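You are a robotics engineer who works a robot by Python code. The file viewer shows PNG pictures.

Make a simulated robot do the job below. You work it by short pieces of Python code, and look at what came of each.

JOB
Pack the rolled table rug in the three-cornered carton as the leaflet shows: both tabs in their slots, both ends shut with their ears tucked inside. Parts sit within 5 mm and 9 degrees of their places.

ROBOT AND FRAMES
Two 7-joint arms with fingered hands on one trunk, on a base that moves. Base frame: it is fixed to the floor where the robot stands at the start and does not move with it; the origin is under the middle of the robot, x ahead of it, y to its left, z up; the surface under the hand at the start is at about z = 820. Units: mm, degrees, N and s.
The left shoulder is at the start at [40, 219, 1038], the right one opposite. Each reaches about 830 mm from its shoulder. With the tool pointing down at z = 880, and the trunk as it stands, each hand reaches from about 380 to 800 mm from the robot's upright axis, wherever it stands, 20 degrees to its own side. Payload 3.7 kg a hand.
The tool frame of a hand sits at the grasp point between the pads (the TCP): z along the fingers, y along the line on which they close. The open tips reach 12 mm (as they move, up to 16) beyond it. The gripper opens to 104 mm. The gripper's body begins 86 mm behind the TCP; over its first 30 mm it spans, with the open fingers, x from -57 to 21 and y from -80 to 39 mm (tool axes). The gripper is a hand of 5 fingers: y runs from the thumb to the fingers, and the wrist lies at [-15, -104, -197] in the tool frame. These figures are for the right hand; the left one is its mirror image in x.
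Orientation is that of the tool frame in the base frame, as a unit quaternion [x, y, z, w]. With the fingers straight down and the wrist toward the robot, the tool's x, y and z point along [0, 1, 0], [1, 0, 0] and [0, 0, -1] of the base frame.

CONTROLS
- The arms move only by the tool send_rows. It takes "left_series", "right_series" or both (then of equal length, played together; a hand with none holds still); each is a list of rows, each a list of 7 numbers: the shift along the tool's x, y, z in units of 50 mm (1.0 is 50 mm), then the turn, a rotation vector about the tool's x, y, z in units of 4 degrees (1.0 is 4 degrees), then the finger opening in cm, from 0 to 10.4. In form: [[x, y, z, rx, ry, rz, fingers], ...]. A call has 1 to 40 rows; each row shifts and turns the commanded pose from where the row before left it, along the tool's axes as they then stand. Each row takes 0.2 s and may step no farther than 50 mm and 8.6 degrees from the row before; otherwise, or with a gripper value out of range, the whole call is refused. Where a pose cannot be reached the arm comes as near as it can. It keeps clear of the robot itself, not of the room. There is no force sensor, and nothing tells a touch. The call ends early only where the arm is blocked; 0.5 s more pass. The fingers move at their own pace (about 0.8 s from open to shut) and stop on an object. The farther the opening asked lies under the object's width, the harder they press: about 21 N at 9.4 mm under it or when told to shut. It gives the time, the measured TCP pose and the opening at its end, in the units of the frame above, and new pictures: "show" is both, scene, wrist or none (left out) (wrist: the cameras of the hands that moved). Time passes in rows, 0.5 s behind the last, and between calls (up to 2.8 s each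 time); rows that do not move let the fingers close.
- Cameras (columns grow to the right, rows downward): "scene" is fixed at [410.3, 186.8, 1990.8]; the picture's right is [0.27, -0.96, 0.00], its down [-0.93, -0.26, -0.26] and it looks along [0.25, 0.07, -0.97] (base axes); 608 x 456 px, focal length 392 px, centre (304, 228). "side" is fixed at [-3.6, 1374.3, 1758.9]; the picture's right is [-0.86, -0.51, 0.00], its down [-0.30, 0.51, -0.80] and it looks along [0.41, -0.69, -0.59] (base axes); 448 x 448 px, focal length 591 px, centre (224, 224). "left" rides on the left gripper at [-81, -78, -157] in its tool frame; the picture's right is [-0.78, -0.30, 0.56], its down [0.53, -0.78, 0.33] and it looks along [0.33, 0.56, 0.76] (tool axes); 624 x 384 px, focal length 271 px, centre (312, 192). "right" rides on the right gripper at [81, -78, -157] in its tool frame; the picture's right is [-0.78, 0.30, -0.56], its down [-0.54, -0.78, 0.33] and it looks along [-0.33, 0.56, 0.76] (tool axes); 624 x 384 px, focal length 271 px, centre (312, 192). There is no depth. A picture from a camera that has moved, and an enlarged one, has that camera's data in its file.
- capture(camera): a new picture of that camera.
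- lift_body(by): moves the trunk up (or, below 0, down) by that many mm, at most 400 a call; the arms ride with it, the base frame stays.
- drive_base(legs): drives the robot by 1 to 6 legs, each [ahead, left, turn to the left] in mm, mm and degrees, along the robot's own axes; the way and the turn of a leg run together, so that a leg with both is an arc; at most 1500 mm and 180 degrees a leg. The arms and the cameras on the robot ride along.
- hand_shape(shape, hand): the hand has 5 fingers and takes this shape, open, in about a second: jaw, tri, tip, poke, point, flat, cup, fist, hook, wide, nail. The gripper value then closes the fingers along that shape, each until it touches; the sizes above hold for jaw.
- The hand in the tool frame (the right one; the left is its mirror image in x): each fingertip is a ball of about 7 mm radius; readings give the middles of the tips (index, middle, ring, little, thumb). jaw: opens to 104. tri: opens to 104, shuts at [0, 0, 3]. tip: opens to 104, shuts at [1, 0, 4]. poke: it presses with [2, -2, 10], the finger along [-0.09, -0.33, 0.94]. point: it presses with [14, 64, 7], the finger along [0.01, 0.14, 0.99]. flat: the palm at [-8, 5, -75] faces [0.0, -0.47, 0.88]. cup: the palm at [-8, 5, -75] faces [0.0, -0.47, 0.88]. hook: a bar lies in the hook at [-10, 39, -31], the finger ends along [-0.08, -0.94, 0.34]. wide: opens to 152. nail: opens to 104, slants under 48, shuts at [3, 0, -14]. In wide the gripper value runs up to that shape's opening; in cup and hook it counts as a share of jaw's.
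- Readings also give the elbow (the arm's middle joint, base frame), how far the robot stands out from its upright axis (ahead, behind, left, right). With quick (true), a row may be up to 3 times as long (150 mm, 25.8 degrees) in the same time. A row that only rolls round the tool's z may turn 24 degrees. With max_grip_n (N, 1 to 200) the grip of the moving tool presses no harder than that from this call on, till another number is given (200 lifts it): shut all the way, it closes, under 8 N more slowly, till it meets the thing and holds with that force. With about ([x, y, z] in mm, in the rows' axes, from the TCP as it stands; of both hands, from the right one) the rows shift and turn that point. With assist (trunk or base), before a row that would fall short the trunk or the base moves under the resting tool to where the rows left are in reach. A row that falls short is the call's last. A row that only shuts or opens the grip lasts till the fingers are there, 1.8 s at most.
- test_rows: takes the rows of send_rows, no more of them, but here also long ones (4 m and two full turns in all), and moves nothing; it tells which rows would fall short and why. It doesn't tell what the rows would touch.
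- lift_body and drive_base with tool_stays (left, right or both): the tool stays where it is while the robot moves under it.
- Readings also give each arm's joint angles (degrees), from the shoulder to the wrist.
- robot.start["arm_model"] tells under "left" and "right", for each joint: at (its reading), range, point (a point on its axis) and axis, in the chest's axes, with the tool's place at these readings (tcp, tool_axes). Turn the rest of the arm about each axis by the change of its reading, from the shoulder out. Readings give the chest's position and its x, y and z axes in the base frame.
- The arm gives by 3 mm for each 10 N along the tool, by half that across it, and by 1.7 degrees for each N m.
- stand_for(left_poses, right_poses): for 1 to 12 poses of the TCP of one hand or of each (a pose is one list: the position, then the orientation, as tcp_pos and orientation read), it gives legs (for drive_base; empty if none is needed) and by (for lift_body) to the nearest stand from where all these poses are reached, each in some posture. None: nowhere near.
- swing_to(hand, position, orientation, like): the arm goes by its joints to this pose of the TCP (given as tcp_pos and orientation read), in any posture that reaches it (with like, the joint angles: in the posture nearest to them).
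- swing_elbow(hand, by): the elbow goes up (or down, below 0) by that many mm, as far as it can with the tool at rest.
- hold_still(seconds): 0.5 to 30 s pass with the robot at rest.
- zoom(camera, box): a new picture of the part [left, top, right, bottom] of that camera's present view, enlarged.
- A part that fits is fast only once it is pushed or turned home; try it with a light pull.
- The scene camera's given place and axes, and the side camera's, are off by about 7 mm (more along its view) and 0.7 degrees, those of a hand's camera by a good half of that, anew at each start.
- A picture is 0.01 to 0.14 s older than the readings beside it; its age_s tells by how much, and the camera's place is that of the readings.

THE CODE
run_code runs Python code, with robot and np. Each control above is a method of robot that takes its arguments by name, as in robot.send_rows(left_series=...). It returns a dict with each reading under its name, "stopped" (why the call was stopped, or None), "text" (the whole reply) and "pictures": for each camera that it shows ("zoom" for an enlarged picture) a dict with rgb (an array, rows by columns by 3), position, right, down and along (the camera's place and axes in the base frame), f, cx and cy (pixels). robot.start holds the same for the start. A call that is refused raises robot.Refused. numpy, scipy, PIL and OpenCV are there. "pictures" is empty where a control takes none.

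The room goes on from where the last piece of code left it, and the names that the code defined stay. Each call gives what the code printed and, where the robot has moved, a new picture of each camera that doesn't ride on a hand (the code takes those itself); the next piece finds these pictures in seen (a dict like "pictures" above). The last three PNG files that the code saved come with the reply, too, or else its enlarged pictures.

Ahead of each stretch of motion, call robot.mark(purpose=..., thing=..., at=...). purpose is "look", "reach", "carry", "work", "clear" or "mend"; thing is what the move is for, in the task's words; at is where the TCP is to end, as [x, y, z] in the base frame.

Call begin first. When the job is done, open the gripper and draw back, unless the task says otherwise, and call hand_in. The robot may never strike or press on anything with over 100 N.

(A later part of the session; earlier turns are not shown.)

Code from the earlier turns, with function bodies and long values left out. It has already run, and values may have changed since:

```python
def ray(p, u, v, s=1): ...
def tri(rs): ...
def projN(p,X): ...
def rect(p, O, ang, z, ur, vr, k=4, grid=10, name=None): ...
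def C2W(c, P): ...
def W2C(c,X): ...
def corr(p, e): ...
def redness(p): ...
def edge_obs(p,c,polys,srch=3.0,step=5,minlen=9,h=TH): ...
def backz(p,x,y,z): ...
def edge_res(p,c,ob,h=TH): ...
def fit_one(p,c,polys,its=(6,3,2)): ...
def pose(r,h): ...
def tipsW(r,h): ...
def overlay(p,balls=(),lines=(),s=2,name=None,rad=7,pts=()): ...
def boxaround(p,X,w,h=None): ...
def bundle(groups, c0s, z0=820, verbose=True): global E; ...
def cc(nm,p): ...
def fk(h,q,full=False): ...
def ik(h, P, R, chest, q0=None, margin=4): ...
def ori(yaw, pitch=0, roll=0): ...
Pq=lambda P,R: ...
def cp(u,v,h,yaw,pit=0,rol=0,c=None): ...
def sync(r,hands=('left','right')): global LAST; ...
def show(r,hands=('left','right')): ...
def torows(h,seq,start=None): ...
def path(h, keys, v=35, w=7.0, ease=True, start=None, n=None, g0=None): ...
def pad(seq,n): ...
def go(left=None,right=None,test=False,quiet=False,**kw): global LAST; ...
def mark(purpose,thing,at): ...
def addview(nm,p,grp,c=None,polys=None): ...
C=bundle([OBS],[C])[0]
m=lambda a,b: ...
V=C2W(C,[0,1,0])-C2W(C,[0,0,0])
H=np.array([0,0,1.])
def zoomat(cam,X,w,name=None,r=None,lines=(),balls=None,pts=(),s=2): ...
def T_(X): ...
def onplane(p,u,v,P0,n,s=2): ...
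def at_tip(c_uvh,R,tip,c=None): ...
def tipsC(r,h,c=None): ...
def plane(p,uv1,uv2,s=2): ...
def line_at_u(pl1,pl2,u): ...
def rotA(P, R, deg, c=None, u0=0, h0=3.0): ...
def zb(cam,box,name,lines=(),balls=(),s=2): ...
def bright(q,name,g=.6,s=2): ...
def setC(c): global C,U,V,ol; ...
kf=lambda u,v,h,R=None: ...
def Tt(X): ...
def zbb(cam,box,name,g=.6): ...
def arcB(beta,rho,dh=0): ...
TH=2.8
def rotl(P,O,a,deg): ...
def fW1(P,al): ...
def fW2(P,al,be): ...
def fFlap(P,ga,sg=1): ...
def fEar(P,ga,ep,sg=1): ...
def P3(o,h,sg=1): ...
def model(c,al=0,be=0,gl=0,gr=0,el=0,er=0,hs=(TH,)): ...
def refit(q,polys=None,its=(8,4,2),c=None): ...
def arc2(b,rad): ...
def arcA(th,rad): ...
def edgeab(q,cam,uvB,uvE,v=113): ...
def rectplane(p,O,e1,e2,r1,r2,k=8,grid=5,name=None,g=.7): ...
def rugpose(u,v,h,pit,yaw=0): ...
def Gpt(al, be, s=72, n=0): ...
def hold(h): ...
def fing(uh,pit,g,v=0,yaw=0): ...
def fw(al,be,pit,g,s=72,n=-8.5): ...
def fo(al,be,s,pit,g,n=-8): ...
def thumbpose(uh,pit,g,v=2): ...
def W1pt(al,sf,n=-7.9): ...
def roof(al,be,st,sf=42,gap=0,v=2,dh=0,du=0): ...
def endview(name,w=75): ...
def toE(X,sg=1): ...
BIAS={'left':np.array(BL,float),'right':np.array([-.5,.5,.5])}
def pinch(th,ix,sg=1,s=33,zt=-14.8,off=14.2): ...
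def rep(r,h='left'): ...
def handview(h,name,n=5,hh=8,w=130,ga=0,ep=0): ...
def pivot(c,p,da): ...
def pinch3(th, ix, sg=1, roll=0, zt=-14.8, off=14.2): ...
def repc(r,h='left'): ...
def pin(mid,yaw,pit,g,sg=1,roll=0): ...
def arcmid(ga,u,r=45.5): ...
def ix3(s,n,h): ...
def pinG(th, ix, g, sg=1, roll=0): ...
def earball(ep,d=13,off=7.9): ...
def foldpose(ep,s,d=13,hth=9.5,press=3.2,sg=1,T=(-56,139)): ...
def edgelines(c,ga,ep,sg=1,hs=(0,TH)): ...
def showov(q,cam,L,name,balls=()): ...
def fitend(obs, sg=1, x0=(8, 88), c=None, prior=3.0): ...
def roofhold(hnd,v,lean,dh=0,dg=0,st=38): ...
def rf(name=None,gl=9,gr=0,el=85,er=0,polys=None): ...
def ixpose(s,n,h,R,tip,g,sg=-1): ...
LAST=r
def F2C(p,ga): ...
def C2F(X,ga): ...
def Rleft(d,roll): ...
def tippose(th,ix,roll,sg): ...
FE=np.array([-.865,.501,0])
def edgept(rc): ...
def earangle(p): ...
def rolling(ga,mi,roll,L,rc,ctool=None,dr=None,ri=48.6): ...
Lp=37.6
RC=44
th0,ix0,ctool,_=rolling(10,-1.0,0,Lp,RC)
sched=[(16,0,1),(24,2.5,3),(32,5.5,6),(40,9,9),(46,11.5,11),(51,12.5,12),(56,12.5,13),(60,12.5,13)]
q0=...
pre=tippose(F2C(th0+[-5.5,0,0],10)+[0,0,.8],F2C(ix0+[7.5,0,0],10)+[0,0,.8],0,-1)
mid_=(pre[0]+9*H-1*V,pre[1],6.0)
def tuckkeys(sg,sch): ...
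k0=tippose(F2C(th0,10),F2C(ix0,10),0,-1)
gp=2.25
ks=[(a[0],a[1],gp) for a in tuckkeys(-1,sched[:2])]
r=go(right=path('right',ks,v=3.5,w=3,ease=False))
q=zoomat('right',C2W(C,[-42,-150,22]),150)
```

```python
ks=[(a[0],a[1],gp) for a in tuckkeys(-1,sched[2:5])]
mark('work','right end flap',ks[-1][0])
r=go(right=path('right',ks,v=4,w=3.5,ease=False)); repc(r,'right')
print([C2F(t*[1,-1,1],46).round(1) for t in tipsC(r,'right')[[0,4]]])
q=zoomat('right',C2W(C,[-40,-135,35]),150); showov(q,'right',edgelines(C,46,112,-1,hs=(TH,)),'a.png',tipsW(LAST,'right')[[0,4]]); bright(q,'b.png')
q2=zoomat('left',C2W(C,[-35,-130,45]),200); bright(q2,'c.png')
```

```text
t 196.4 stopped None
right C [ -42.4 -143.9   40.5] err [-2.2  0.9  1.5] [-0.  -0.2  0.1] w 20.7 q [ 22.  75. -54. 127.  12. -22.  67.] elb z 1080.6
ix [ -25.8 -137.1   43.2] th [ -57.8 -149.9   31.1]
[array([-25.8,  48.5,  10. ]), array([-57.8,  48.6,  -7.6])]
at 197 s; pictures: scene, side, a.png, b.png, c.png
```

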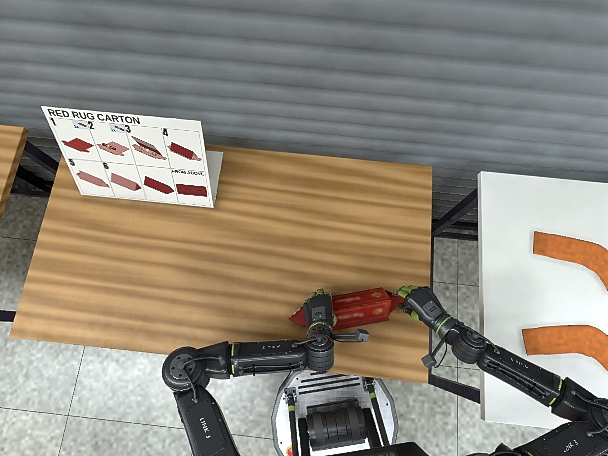

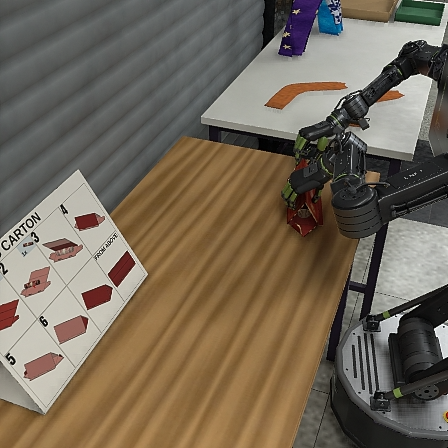

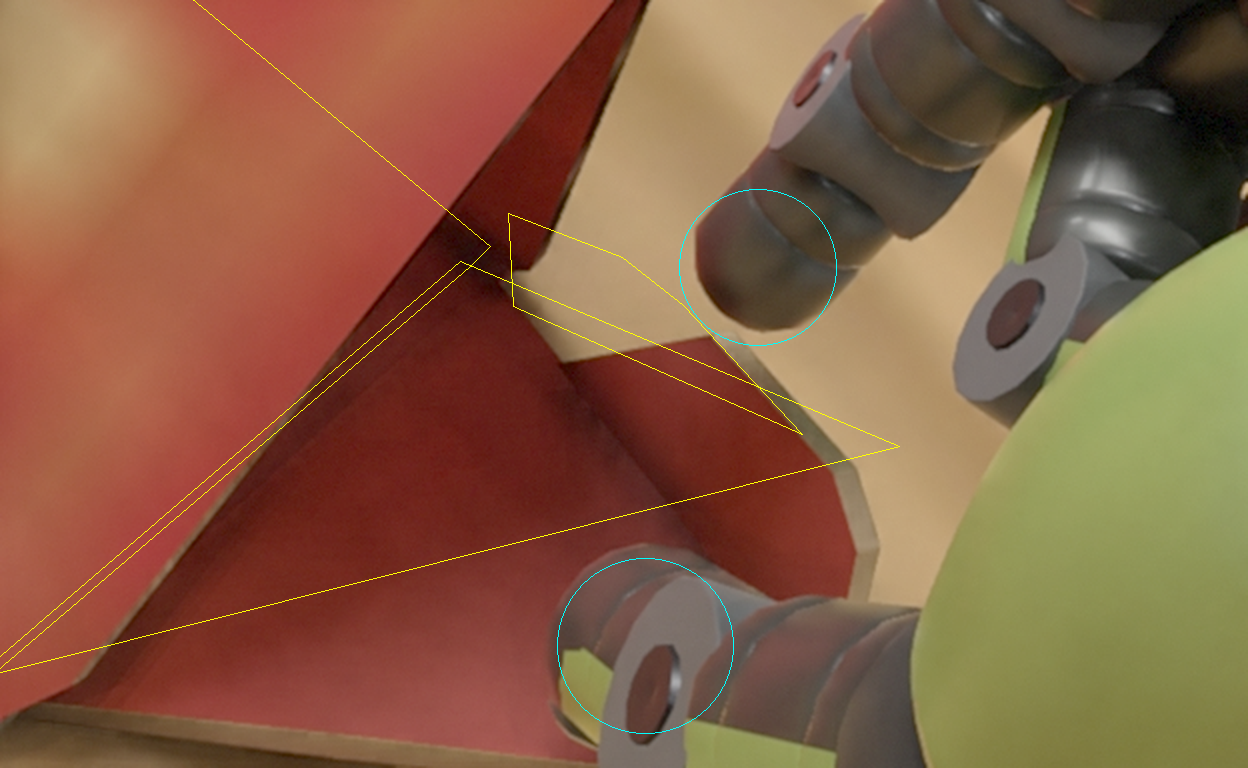

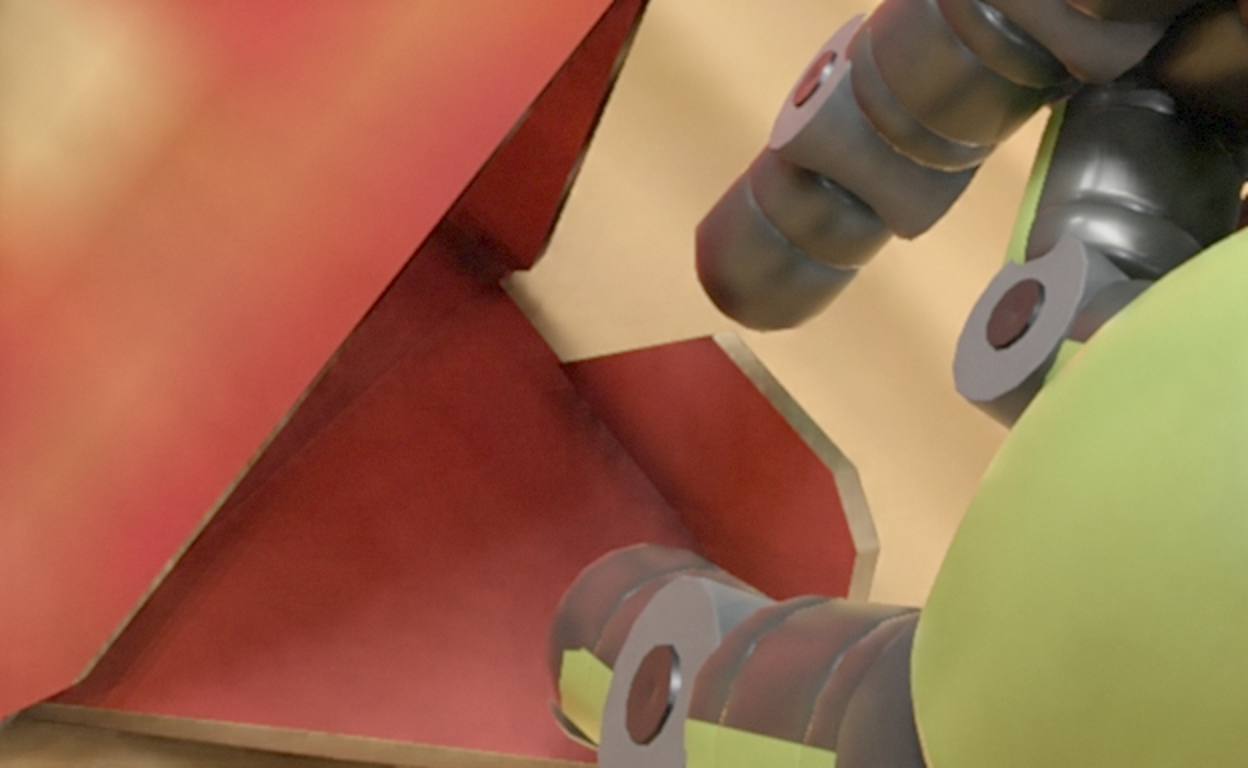

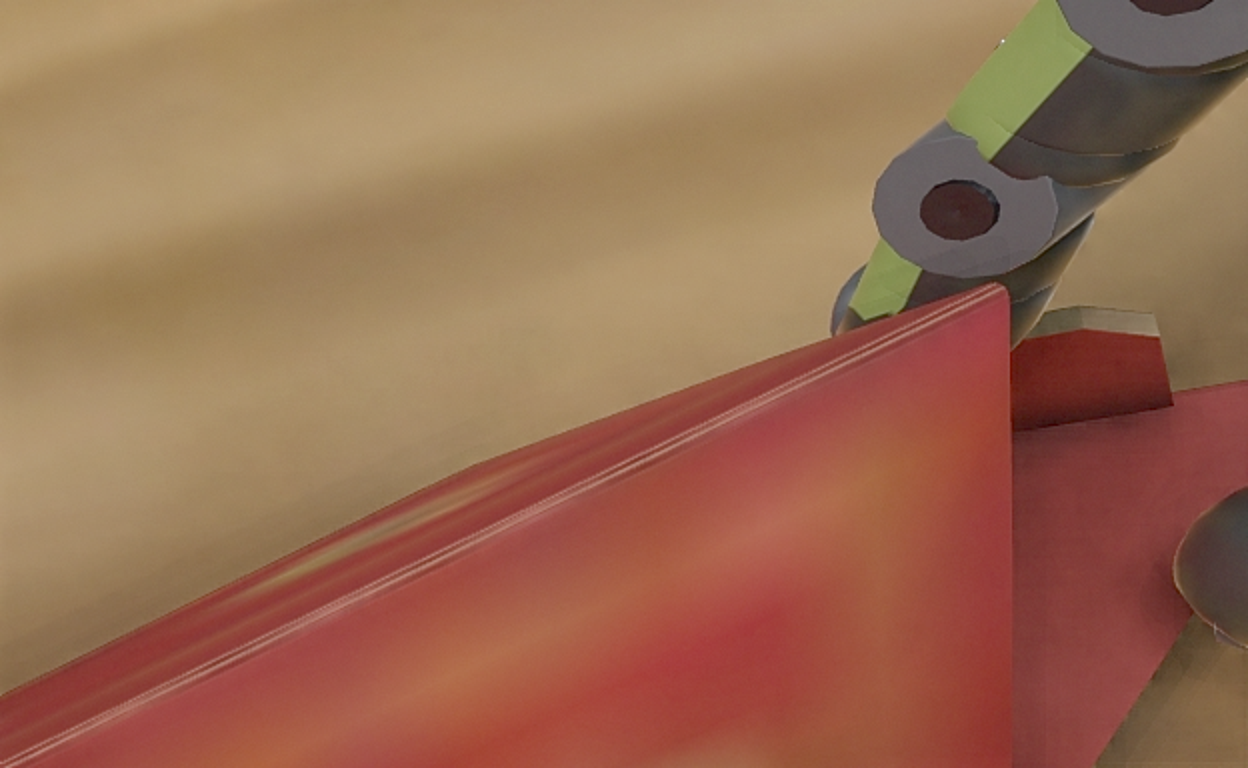

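```python
c2=rf(); 
pr_=cc('right',q)
o2=[('e',(-4.1,150,2.8),(713,337)),('e',(-14,167.2,2.8),(833,474)),('e',(-20.5,169.8,2.8),(856,553)),('e',(-4.1,150,0),(732,333)),('e',(-14,167.2,0),(854,467)),('e',(-20.5,169.8,0),(879,549)),('f',(-10.7,122,2.8),(565,362)),('b',(-4.6,110.4,2.8),(502,281)),('b',(-80.3,110.4,2.8),(40,703))]
x=fitend([(pr_,o2)],sg=-1,x0=(14,83),c=c2)
q3=zoomat('right',C2W(C,[-42,-145,12]),200); showov(q3,'right',edgelines(c2,x[0],x[1],-1,hs=(TH,)),'a.png',tipsW(LAST,'right')[[0,4]])
```

```text
fit [551.24, 102.81, 25.45, 821.69] 40 0.17
[-41.8 109.6   0. ] [ -41.6 -160.4    0. ]
ga,ep [17.  87.1] +- [0.5 1.6] offs [ 2.2 -3.5 -1. ] res [ 0.3 -0.5 -0.1 -0.2  0.3  0.   0.1 -0.1 -0.1  0.2  0.2  0.2  0.1 -0.1 -0.4 -0.  -1.   0.2  0.1 -0.3  0. ]
at 197 s; pictures: a.png
```

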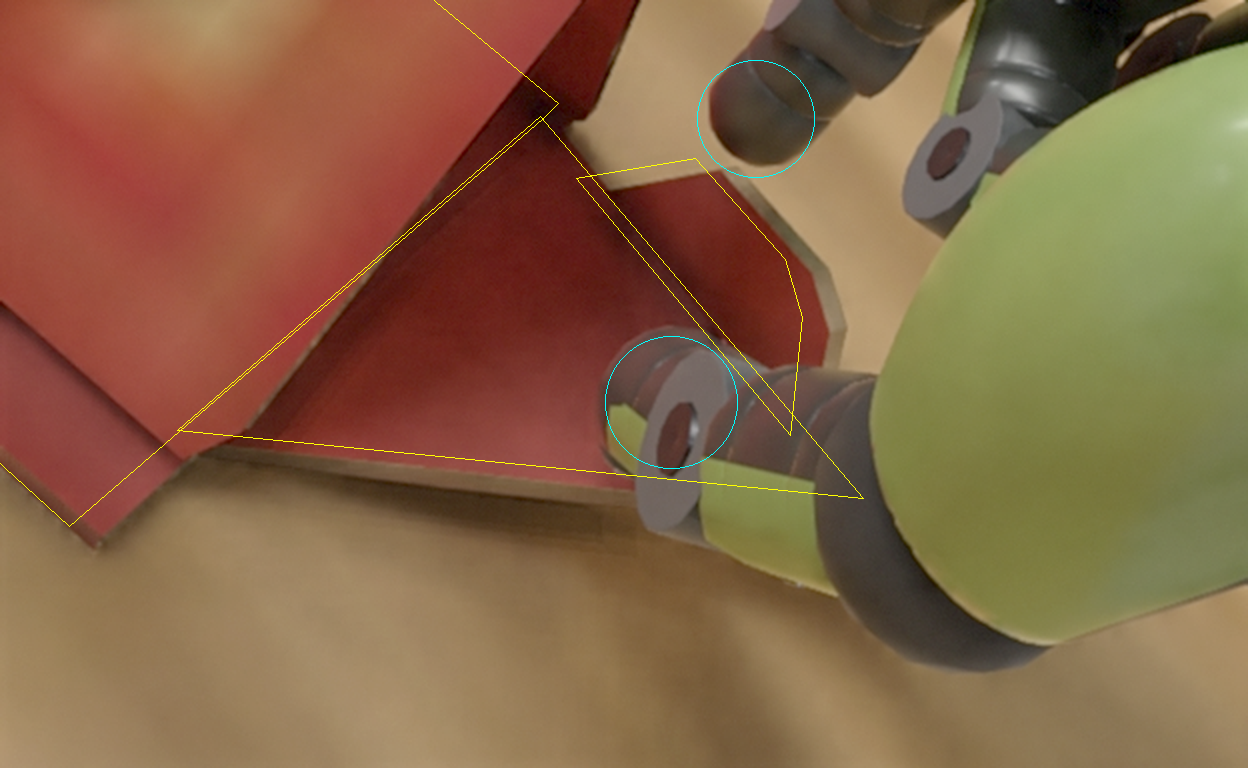

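```python
setC(c2); BIAS['right']=np.array([-2.8,3.6,1.8]); RT=7.5; RI=6.4
TRI=np.array([[-4.6,0],[-41.7,66.6],[-80.3,0]])
def dist_flap(p):
    q=p[:2]; dm=max(abs(p[2])-1.4,0); best=1e9; inside=True
    for i in range(3):
        a,b=TRI[i],TRI[(i+1)%3]; e=b-a; t=np.clip((q-a)@e/(e@e),0,1); best=min(best,np.linalg.norm(q-a-t*e))
        if e[0]*(q-a)[1]-e[1]*(q-a)[0]<0: inside=False
    return np.hypot(0 if inside else best,dm)
def thumbgap(T,R,ga):
    d=R@np.array([0,-np.sin(np.radians(16)),-np.cos(np.radians(16))])
    ds=[dist_flap(C2F(T+d*t,ga))-RT-t*.03 for t in np.arange(0,24,1.)]; return min(ds),int(np.argmin(ds))
def flapangle(T,R):
    for ga in np.arange(100,5,-.25):
        if C2F(T,ga)[2]<0 and thumbgap(T,R,ga)[0]<=0: return ga,thumbgap(T,R,ga)[1]
    return None
def thpose(T,yaw,pit,roll,L,sg):
    R=ori(yaw,pit,-roll); return tippose(T,np.array(T)+L*R[:,1],roll,sg)
def desc(T,yaw,pit,roll,L):
    R=ori(yaw,pit,-roll); T=np.array(T,float); fa=flapangle(T,R); ga=max(17,fa[0]) if fa else 17
    ix=T+L*R[:,1]; f=C2F(T,ga); a=(f-edgept(0))[:2]@FE[:2]
    print('T',T.round(1),'flap',fa,'gap17 %.1f'%thumbgap(T,R,17)[0],'a %.1f'%a,'ix',ix.round(1),'ixF',C2F(ix,ga).round(1),'s,n,ear',np.round(earangle(C2F(ix,ga))[:3],0))
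def TF(a,rc,ga,m=-8.9): return F2C(edgept(rc)+a*FE+[0,0,m+1.4],ga)
plan=[((-66,165,27),-21,-23,10,52),((-64,166,9),-20,-23,9,55),((-55,161,8.2),-19,-24,8,55),(TF(2.5,49,24,-9.6),-19,-25,8,55),(TF(1,48,32,-9.4),-21,-27,7,52),(TF(-1,46.5,40,-9.1),-24,-30,6,46),(TF(-2.5,45,47),-26,-32,5,38),(TF(-3,45,48),-26,-32.5,5,33.5),(TF(-3.5,45,54),-29,-30,5,33.5),(TF(-4,45,60),-32,-27.5,5,33.5)]
q0=np.array(LAST['right_joint angles'])
for p in plan:
    desc(*p); a=thpose(*p,-1); q0,e=ik('right',a[0],a[1],(109.6,-31.2,1167.6,24.3),q0); print('    ',q0.round(0),round(e,1))
```

```text
T [-66. 165.  27.] flap None gap17 11.4 a 17.4 ix [-21.3 147.8  47.3] ixF [-21.3  49.   33. ] s,n,ear [38.  9. 88.]
     [ 22.  77. -54. 125.  12. -19.  66.] 0.0
T [-64. 166.   9.] flap None gap17 8.0 a 13.6 ix [-16.4 148.7  30.5] ixF [-16.4  44.9  16.7] s,n,ear [32. 11. 79.]
     [ 18.  74. -52. 123.   7. -21.  68.] 0.0
T [-55.  161.    8.2] flap (np.float64(17.25), 2) gap17 -0.2 a 3.2 ix [ -7.5 144.6  30.6] ixF [-7.5 41.2 17.8] s,n,ear [24. 17. 64.]
     [ 18.  72. -51. 123.   5. -24.  69.] 0.0
T [-54.1 160.4  13.1] flap (np.float64(23.0), 2) gap17 -4.0 a 2.6 ix [ -6.9 144.2  36.3] ixF [-6.9 44.6 19. ] s,n,ear [27. 19. 61.]
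     [ 17.  72. -50. 124.   3. -23.  70.] 0.0
T [-53.3 156.7  19.1] flap (np.float64(31.75), 3) gap17 -5.0 a 1.0 ix [-10.1 140.1  42.7] ixF [-10.1  46.8  19.6] s,n,ear [31. 18. 65.]
     [ 15.  72. -48. 124.  -0. -22.  71.] 0.0
T [-52.5 151.7  24. ] flap (np.float64(40.5), 4) gap17 0.7 a -1.1 ix [-16.1 135.5  47. ] ixF [-16.1  48.5  18.5] s,n,ear [35. 13. 74.]
     [ 10.  72. -44. 124.  -6. -18.  73.] 0.0
T [-52.1 146.9  27.3] flap (np.float64(47.75), 4) gap17 5.3 a -2.6 ix [-23.1 132.8  47.5] ixF [-23.1  49.   14.5] s,n,ear [39.  8. 91.]
     [  6.  71. -40. 125. -11. -16.  74.] 0.0
T [-51.6 146.3  27.8] flap (np.float64(48.75), 5) gap17 5.9 a -3.1 ix [-26.2 133.9  45.8] ixF [-26.2  48.7  11.7] s,n,ear [ 40.   5. 107.]
     [  4.  71. -38. 125. -12. -16.  75.] 0.0
T [-51.2 143.2  31.2] flap (np.float64(54.25), 5) gap17 10.0 a -3.5 ix [-25.8 129.2  47.9] ixF [-25.8  48.6  12.1] s,n,ear [ 40.   5. 104.]
     [ 15.  73. -49. 124.  -2. -14.  69.] 0.0
T [-50.8 139.8  34.2] flap (np.float64(60.0), 5) gap17 13.9 a -4.0 ix [-25.6 124.1  49.7] ixF [-25.6  48.5  12.5] s,n,ear [ 40.   5. 103.]
     [ 28.  75. -60. 123.  10. -13.  60.] 0.0
at 197 s; pictures: none, as the robot has not moved
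```

```python
ka=[thpose(*p,-1) for p in [((-63,160,31),-21,-23,10,46),((-66,166,22),-20,-23,10,55),((-63.5,165.5,9),-20,-23,9,55),((-54.5,160.7,8.3),-19,-24,8,55)]]
kb=[thpose(*p,-1) for p in [(TF(2.0,49,24,-9.6),-19,-25,8,55),(TF(0.5,48,32,-9.4),-21,-27,7,55),(TF(-1.5,46.5,41,-9.1),-24,-30,6,47)]]
mark('mend','right end flap',ka[-1][0])
r=go(right=path('right',ka,v=7,w=4),max_grip_n=10); repc(r,'right')
q=zoomat('right',C2W(C,[-42,-150,15]),170); bright(q,'a.png')
mark('work','right end flap',kb[-1][0])
r=go(right=path('right',kb,v=5,w=3.5,ease=False)); repc(r,'right')
q=zoomat('right',C2W(C,[-38,-138,32]),150); showov(q,'right',edgelines(C,41,87,-1,hs=(TH,)),'b.png',tipsW(LAST,'right')[[0,4]]); bright(q,'c.png')
```

```text
t 198.6 stopped None
right C [ -31.4 -156.7   22.1] err [-2.7 -0.7  1.2] [0.1 0.1 0.1] w 36.9 q [ 17.  72. -51. 124.   4. -24.  69.] elb z 1064.7
ix [  -6.3 -147.3   28. ] th [ -55.8 -164.5    7.5]
t 200.7 stopped None
right C [ -33.3 -147.5   37.4] err [-1.4 -0.6 -0.2] [ 0.3  0.1 -0.2] w 34.6 q [ 10.  72. -44. 125.  -7. -18.  74.] elb z 1061.6
ix [ -12.7 -138.7   46.5] th [ -53.9 -156.2   21.2]
at 201 s; pictures: scene, side, a.png, b.png, c.png
```

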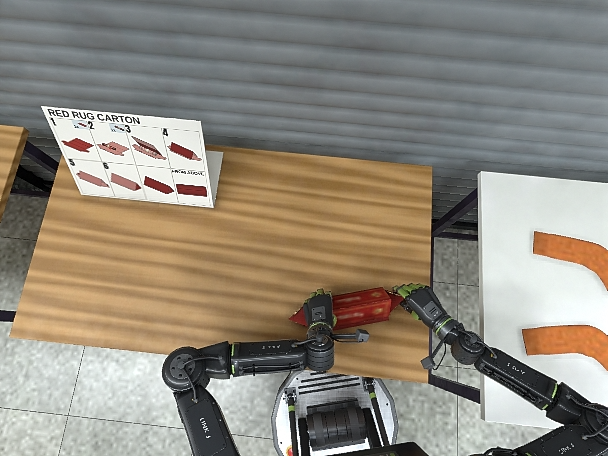

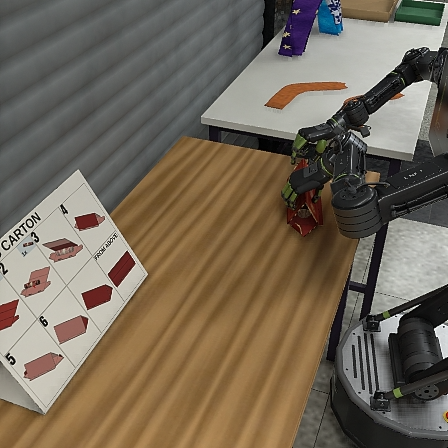

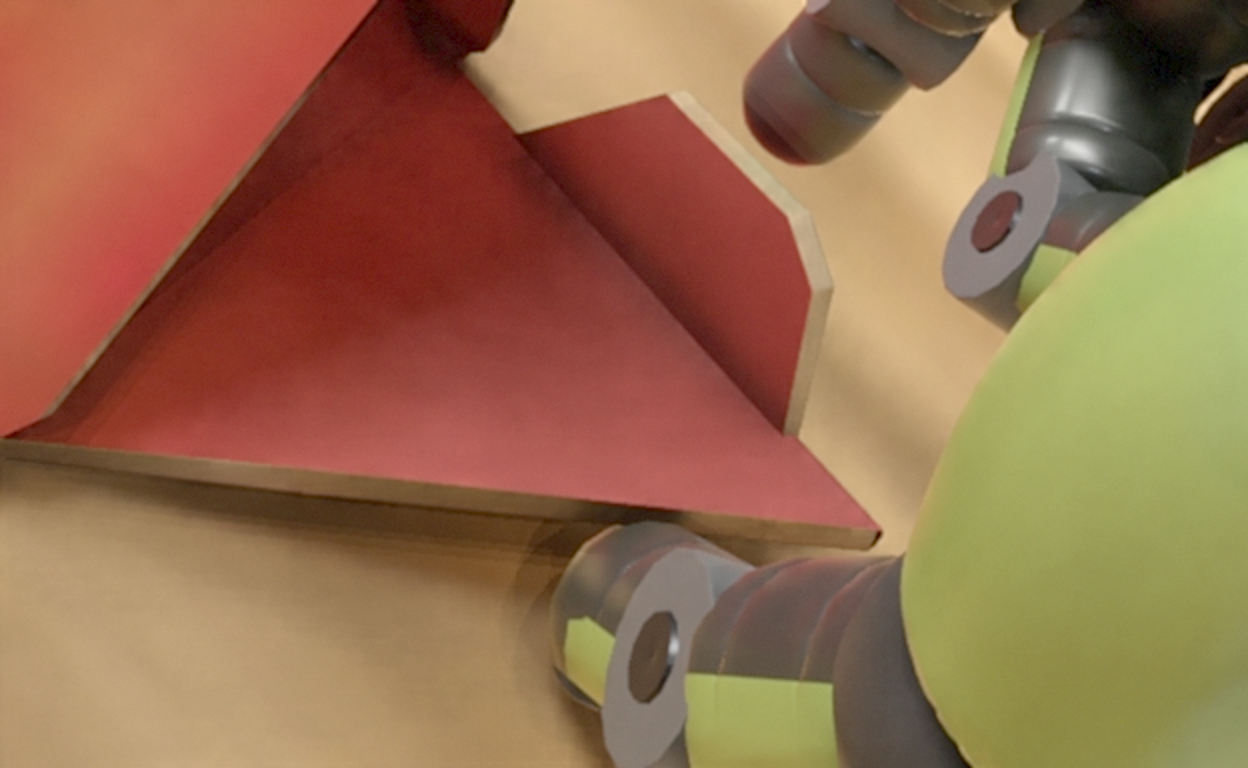

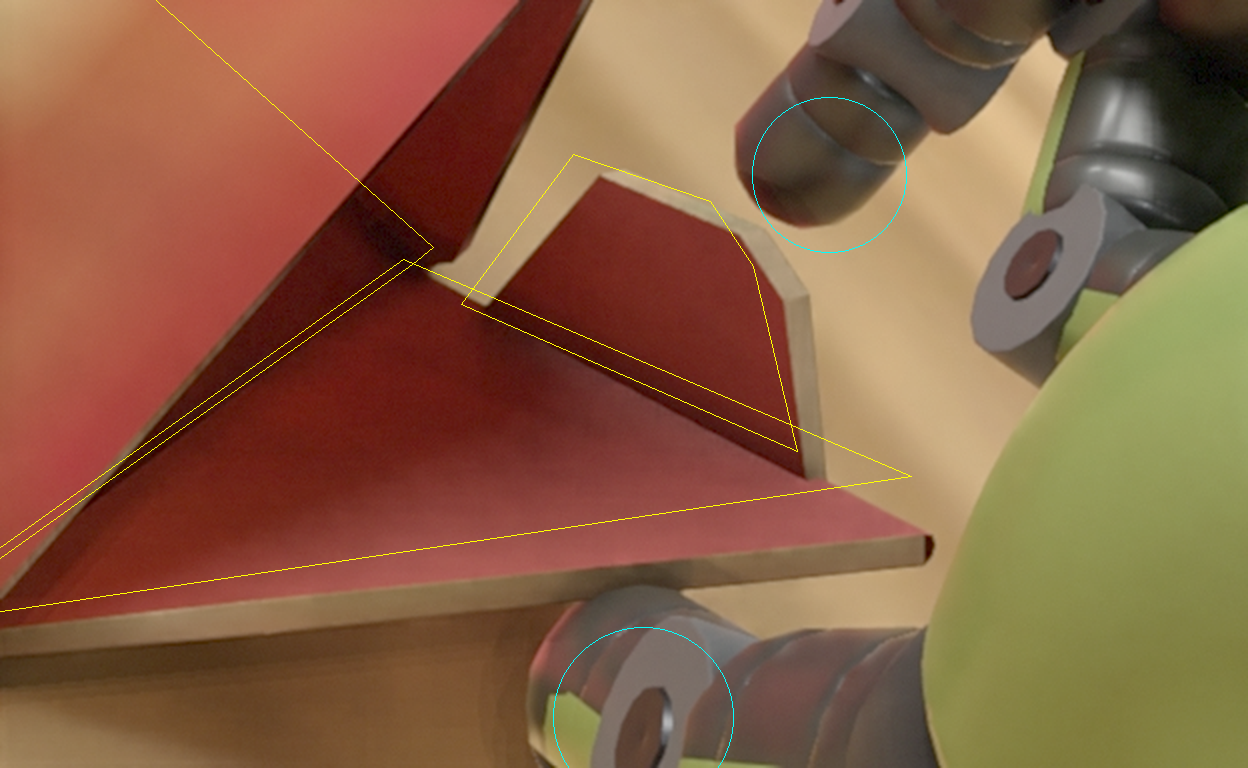

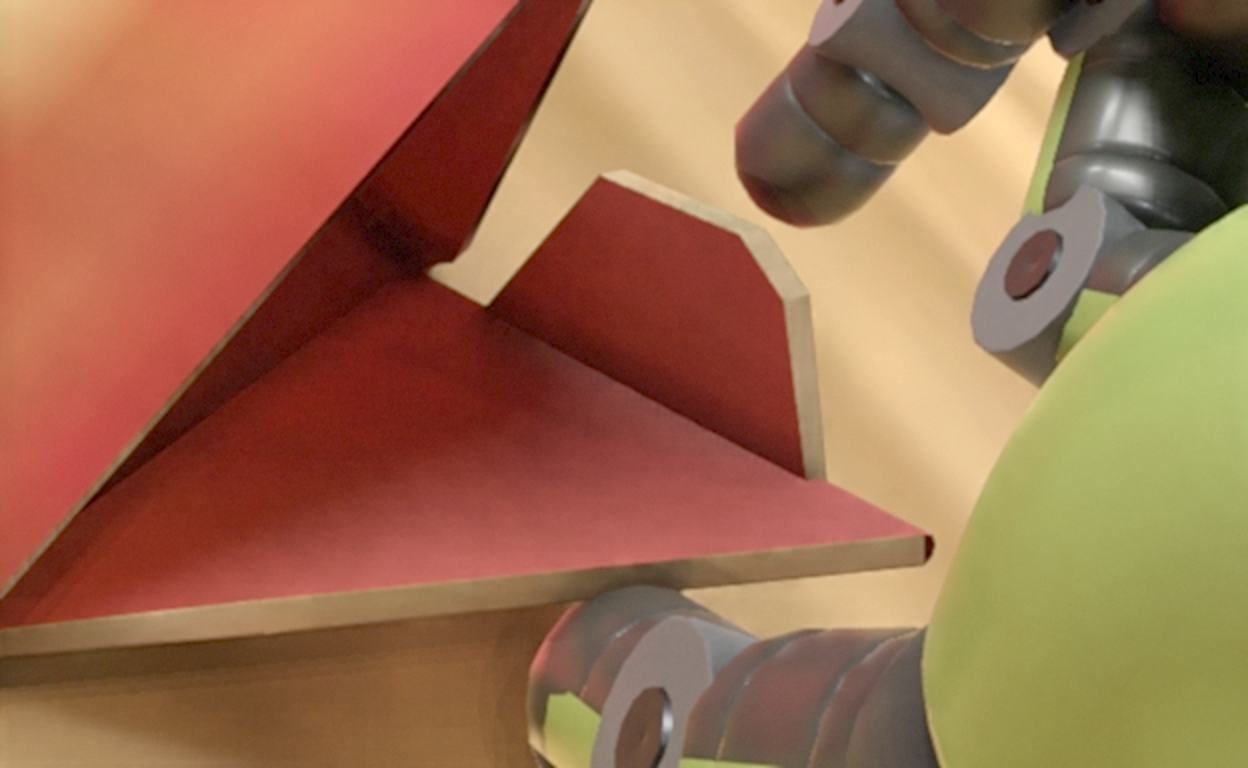

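```python
pr_=cc('right',q)
o2=[('e',(-4.1,150,2.8),(600,177)),('e',(-14,167.2,2.8),(740,235)),('e',(-20.5,169.8,2.8),(783,300)),('e',(-4.1,150,0),(623,170)),('e',(-14,167.2,0),(765,228)),('e',(-20.5,169.8,0),(809,294)),('f',(-10.7,122,2.8),(487,304)),('b',(-4.6,110.4,2.8),(426,273)),('f',(-42.2,176.4,2.8),(924,535)),('f',(-42.2,176.4,0),(924,563))]
x=fitend([(pr_,o2)],sg=-1,x0=(37,87))
def balltrue(p,px,X,x):
    # ball seen at px; take the point on that ray nearest to the reading, minus the picture's offset
    o,d=ray(p,px[0],px[1],2); W=o+d*((X-o)@d); return W2C(C,W)-x[2:5]
tw=tipsW(LAST,'right')
for nm,px,X in [('ix',(803,159),tw[0]),('th',(622,680),tw[4])]:
    b=balltrue(pr_,px,X,x)*[1,-1,1]; print(nm,b.round(1),C2F(b,x[0]).round(1), 'a',((C2F(b,x[0])-edgept(0))[:2]@FE[:2]).round(1))
T=TF(-1.5,46.5,41,-9.1); print('plan th',T.round(1),'ix',(T+47*ori(-24,-30,-6)[:,1]).round(1))
```

```text
ga,ep [38.7 86.6] +- [0.4 1.1] offs [-1.6 -1.9  1.2] res [-0.2 -0.3  0.2 -0.1  0.1  0.   0.  -0.   0.3  0.1  0.2  0.1  0.1 -0.   0.2 -0.  -0.1 -0.4 -0.1  0.  -0.7  0.1 -0.3]
ix [-11.5 134.1  44.9] [-11.5  45.5  19.3] a -36.8
th [-51.6 151.2  20.7] [-51.6  43.7 -10.3] a -2.9
plan th [-52.1 151.1  24.5] ix [-14.9 134.5  48. ]
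at 201 s; pictures: none, as the robot has not moved
```

```python
BIAS['right']=np.array([-2.0,3.4,-1.0])
kb=[thpose(*p,-1) for p in [(TF(-2,45.5,44,-9.4),-25,-31.5,5.5,41),(TF(-2.5,45,46,-9.5),-25.5,-33,5,37),(TF(-3,45,46.5,-9.5),-25.5,-33.5,5,33)]]
desc(TF(-3,45,46.5,-9.5),-25.5,-33.5,5,33)
mark('work','right end flap',kb[-1][0])
r=go(right=kb+kb[-1:],max_grip_n=10); repc(r,'right')
q=zoomat('right',C2W(C,[-33,-130,36]),120); showov(q,'right',edgelines(C,46,107,-1,hs=(TH,)),'b.png',tipsW(LAST,'right')[[0,4]]); bright(q,'c.png')
```

```text
T [-51.6 147.4  26.4] flap (np.float64(46.5), 5) gap17 4.3 a -3.0 ix [-26.8 135.6  44.6] ixF [-26.8  48.6  11.6] s,n,ear [ 40.   4. 110.]
t 202.0 stopped None
right C [ -40.5 -146.9   38.6] err [-1.5 -1.5 -1. ] [-0.  0. -0.] w 23.2 q [ -0.  71. -35. 126. -17. -16.  78.] elb z 1054.0
ix [ -28.1 -140.2   44.6] th [ -52.3 -151.6   28.4]
at 202 s; pictures: scene, side, b.png, c.png
```

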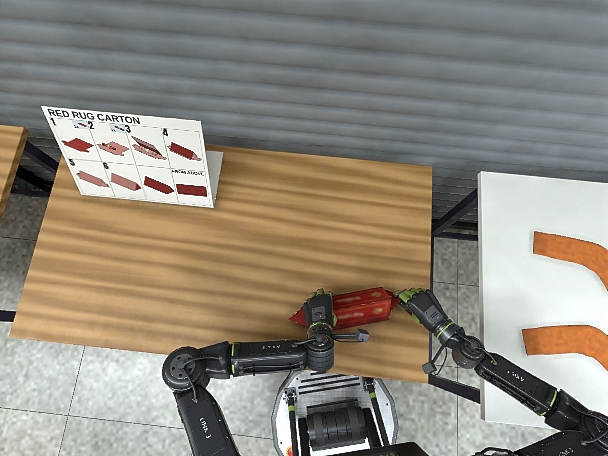

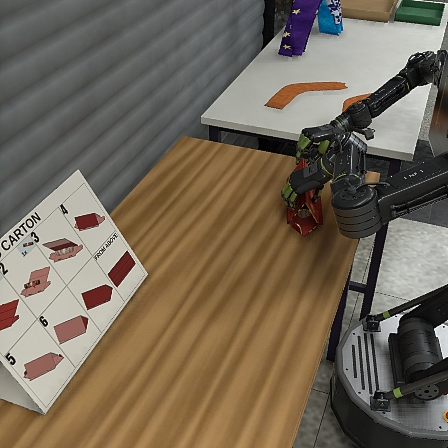

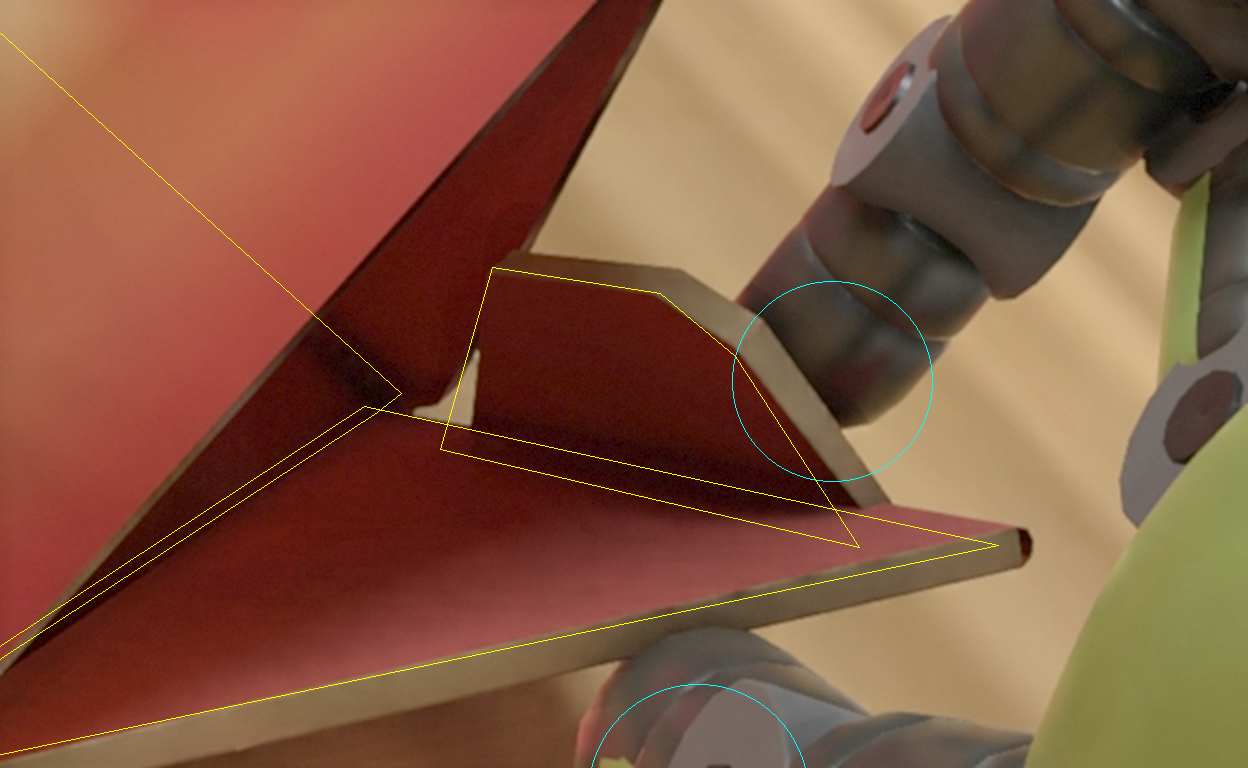

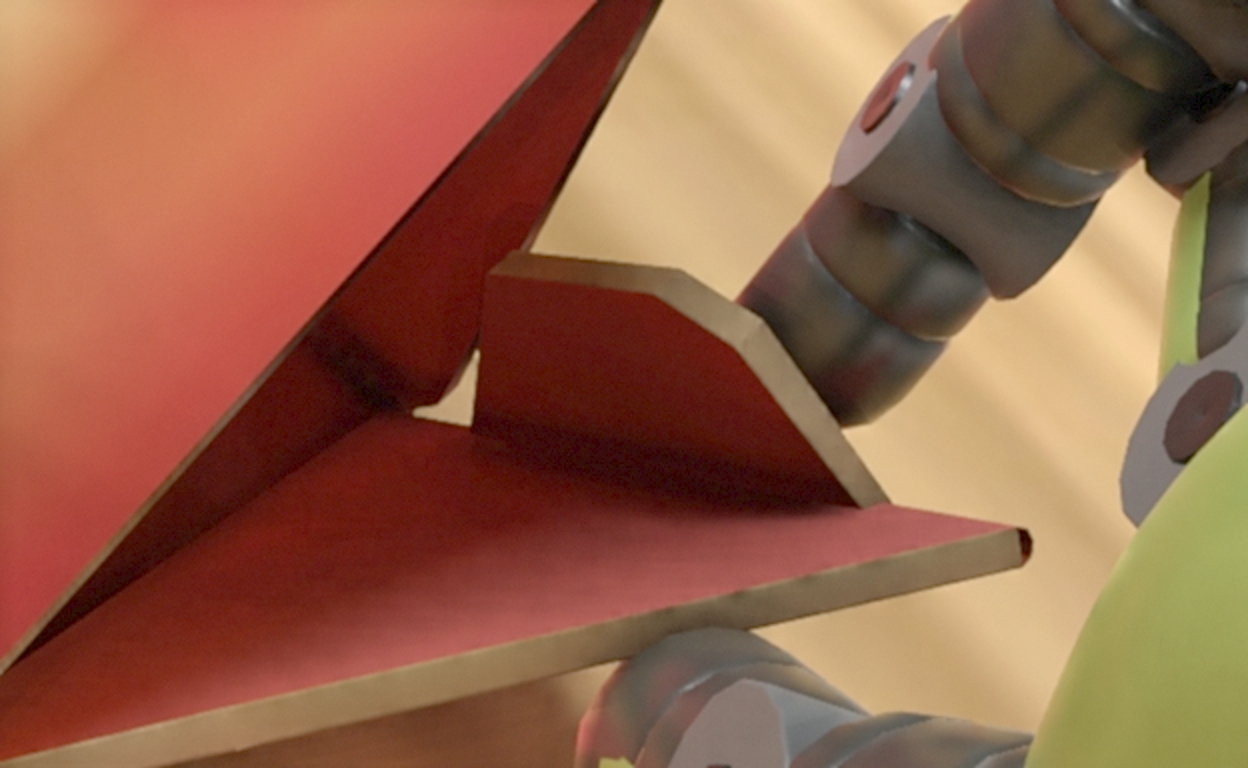

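```python
kb=[thpose(*p,-1) for p in [(TF(-3.2,45,51,-9.5),-28,-31.7,5,33),(TF(-3.5,45,55,-9.5),-30,-30,5,33),(TF(-3.7,45,59,-9.5),-32,-28.3,5,33)]]
desc(TF(-3.7,45,59,-9.5),-32,-28.3,5,33)
mark('work','right end flap',kb[-1][0])
r=go(right=path('right',kb,n=4,ease=False)); repc(r,'right')
q=zoomat('right',C2W(C,[-33,-122,40]),120); bright(q,'c.png')
q2=zoomat('left',C2W(C,[-35,-125,55]),170); bright(q2,'a.png')
```

```text
T [-51.  141.   33.5] flap (np.float64(58.25), 4) gap17 12.9 a -3.7 ix [-26.4 125.6  49.1] ixF [-26.4  48.5  12.4] s,n,ear [ 40.   4. 107.]
t 203.3 stopped None
right C [ -37.7 -137.1   46. ] err [-0.5  0.7  0.5] [0.2 0.3 0. ] w 16.2 q [ 26.  76. -59. 124.   6. -12.  64.] elb z 1087.8
ix [ -25.6 -129.4   49.6] th [ -48.  -143.4   35.9]
at 203 s; pictures: scene, side, c.png, a.png
```

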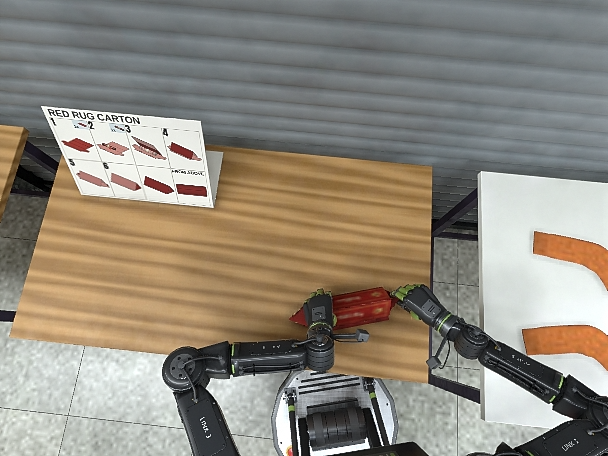

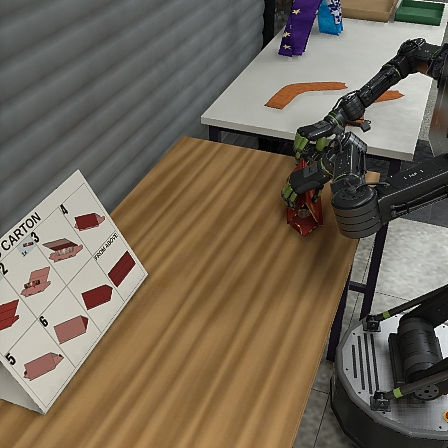

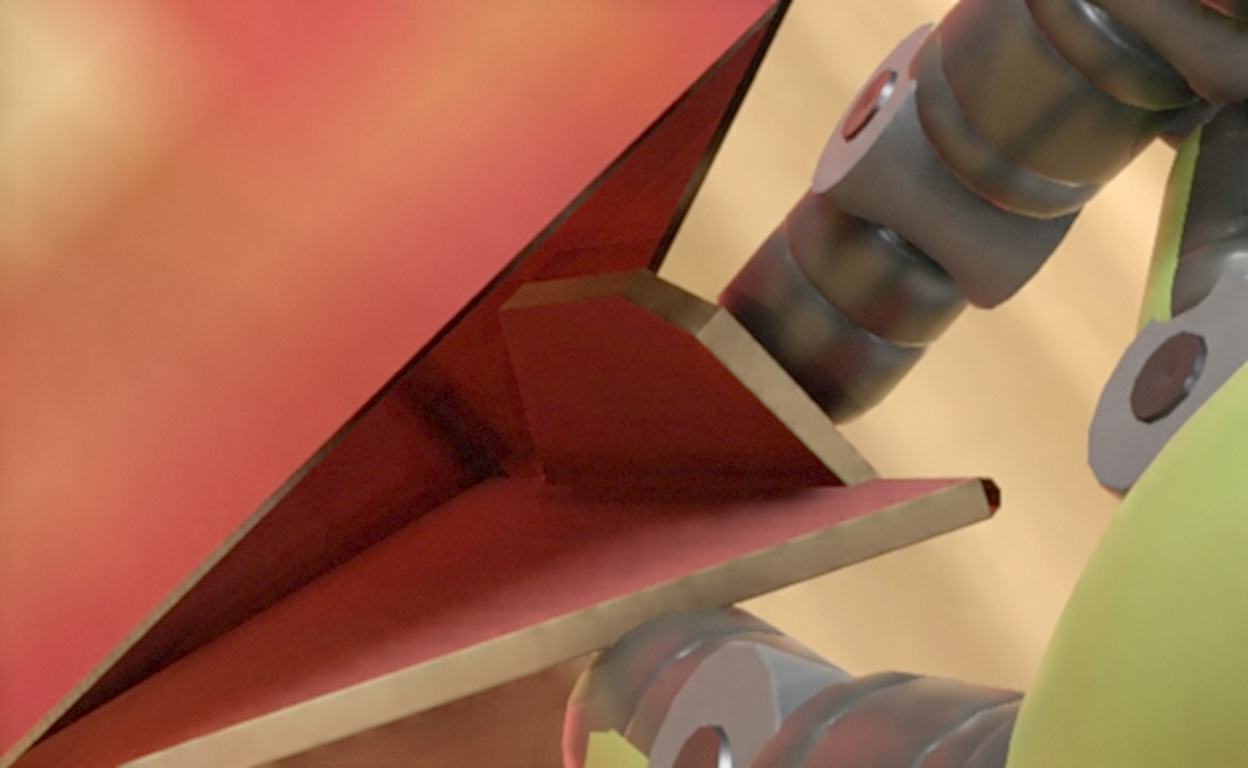

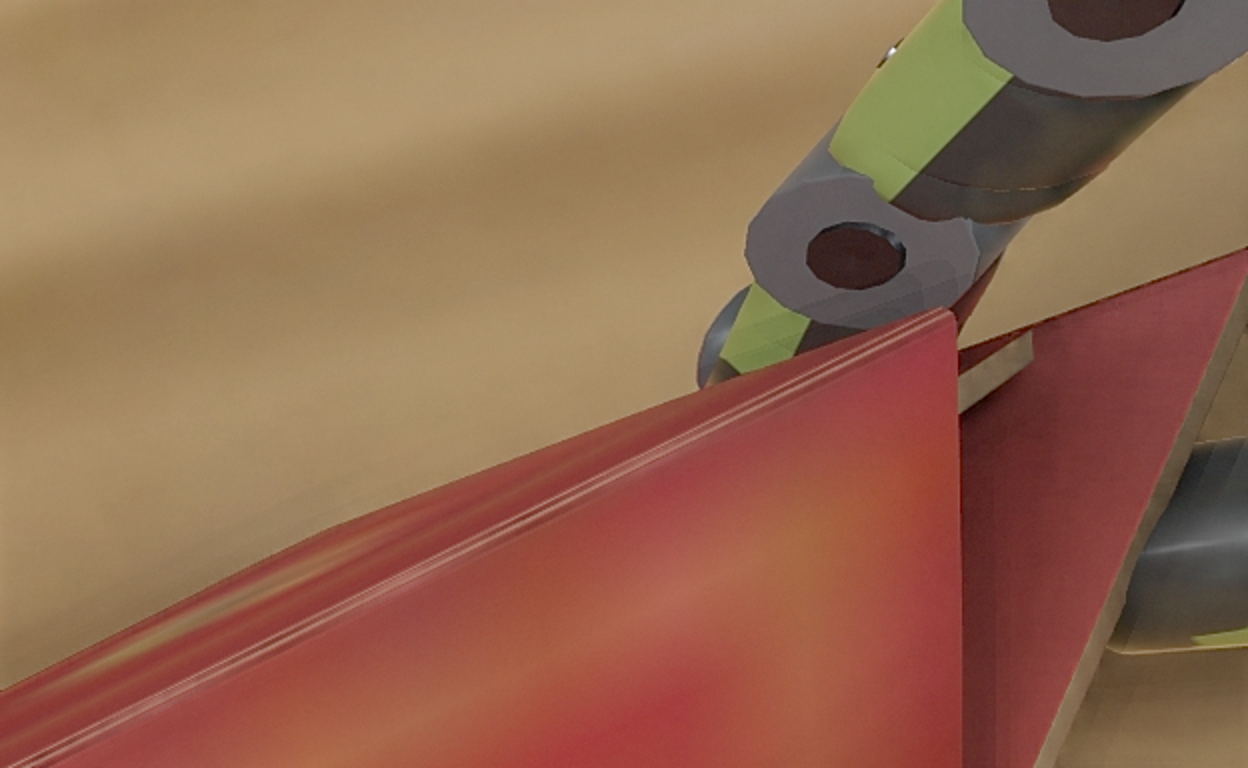

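```python
pr_=cc('right',q)
o2=[('e',(-4.1,150,2.8),(499,308)),('e',(-14,167.2,2.8),(622,293)),('e',(-20.5,169.8,2.8),(697,333)),('e',(-4.1,150,0),(525,285)),('e',(-14,167.2,0),(648,268)),('e',(-20.5,169.8,0),(722,308)),('f',(-10.7,122,2.8),(543,478)),('b',(-4.6,110.4,2.8),(503,476)),('f',(-42.2,176.4,2.8),(980,478)),('f',(-42.2,176.4,0),(992,516))]
x=fitend([(pr_,o2)],sg=-1,x0=(60,110))
print('corner',fEar(np.array([[-4.1,150,0]]),x[0],x[1]).round(1),fEar(np.array([[-4.1,150,0]]),x[0],95).round(1))
tw=tipsW(LAST,'right')
for nm,px,X in [('ix',(822,335),tw[0]),('th',(680,725),tw[4])]:
    b=balltrue(pr_,px,X,x)*[1,-1,1]; print(nm,b.round(1),C2F(b,x[0]).round(1), 'a',((C2F(b,x[0])-edgept(0))[:2]@FE[:2]).round(1))
for p in [(TF(-4,45,61,-9.5),-28,-27,6,44),(TF(-5,44.5,66,-9.3),-22,-26,7,52),(TF(-7,44,75,-9),-16,-24,9,56),(TF(-9,43,85,-8.9),-11,-22,11,58),(TF(-10,43,92,-8.9),-9,-21,12,58)]:
    desc(*p); R=ori(p[1],p[2],-p[3]); ix=p[0]+p[4]*R[:,1]; print('    W1 dist',round(ix[0]*.873+(ix[2]-1.4)*.488,1))
```

```text
ga,ep [ 59.9 113.5] +- [0.5 1.2] offs [-3.1 -2.1  3.6] res [-0.4 -0.3  0.5 -0.1  0.1  0.   0.1  0.3  0.4 -0.1 -0.2  0.1 -0.1  0.4  0.1  0.7 -0.4 -0.5  0.2 -0.4 -0.3 -0.3 -0. ]
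corner [[-26.8 108.   33.7]] [[-21.4 108.5  36.9]]
ix [-22.6 126.4  46.3] [-22.6  46.8   8.8] a -26.5
th [-45.4 139.9  31.9] [-45.4  41.1 -10. ] a -9.6
T [-50.8 139.8  34.4] flap (np.float64(60.25), 5) gap17 14.1 a -4.0 ix [-16.1 121.3  54.4] ixF [-16.1  51.3  17. ] s,n,ear [38. 15. 69.]
    W1 dist 11.8
T [-50.2 136.2  36. ] flap (np.float64(65.5), 5) gap17 16.7 a -5.0 ix [ -6.8 118.7  58.8] ixF [-6.8 55.6 16.5] s,n,ear [37. 25. 49.]
    W1 dist 22.0
T [-48.7 129.8  38.2] flap (np.float64(74.75), 0) gap17 20.7 a -7.0 ix [  0.4 115.7  61. ] ixF [ 0.4 58.8 10.8] s,n,ear [36. 33. 31.]
    W1 dist 29.4
T [-47.6 122.8  39. ] flap (np.float64(85.0), 0) gap17 23.5 a -9.0 ix [  5.2 112.6  60.7] ixF [ 5.2 59.2  3.2] s,n,ear [34. 37. 17.]
    W1 dist 33.5
T [-46.7 118.2  39.7] flap (np.float64(92.0), 0) gap17 25.5 a -10.0 ix [  6.8 109.7  60.5] ixF [ 6.8 59.1 -1.2] s,n,ear [33. 38. 10.]
    W1 dist 34.7
at 203 s; pictures: none, as the robot has not moved
```

```python
BIAS['right']=np.array([-1.0,3.6,-0.6])
kb=[thpose(*p,-1) for p in [(TF(-4,45,60,-9.5),-30,-27.5,5.5,40),(TF(-4.3,45,61.5,-9.5),-27,-27,6,47),(TF(-5,44.5,66,-9.3),-22,-26,7,52),(TF(-6.5,44,73,-9),-17,-24.5,8.5,56),(TF(-8,43.5,80,-9),-13,-23,10,56)]]
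mark('work','right end flap',kb[-1][0])
r=go(right=kb[:2]+path('right',kb[2:],v=4,w=3.5,ease=False,start=kb[1][:2],g0=kb[1][2])); repc(r,'right')
q=zoomat('right',C2W(C,[-40,-118,40]),150); bright(q,'c.png')
q2=zoomat('left',C2W(C,[-35,-120,55]),170); bright(q2,'a.png')
```

```text
t 205.0 stopped None
right C [ -25.  -122.9   55.6] err [-2.9  1.2  2.1] [ 0.2 -0.1  0.2] w 44.2 q [ 28.  69. -57. 130.   7. -38.  73.] elb z 1058.2
ix [   0.8 -116.4   63.7] th [ -53.8 -128.8   40.7]
at 205 s; pictures: scene, side, c.png, a.png
```

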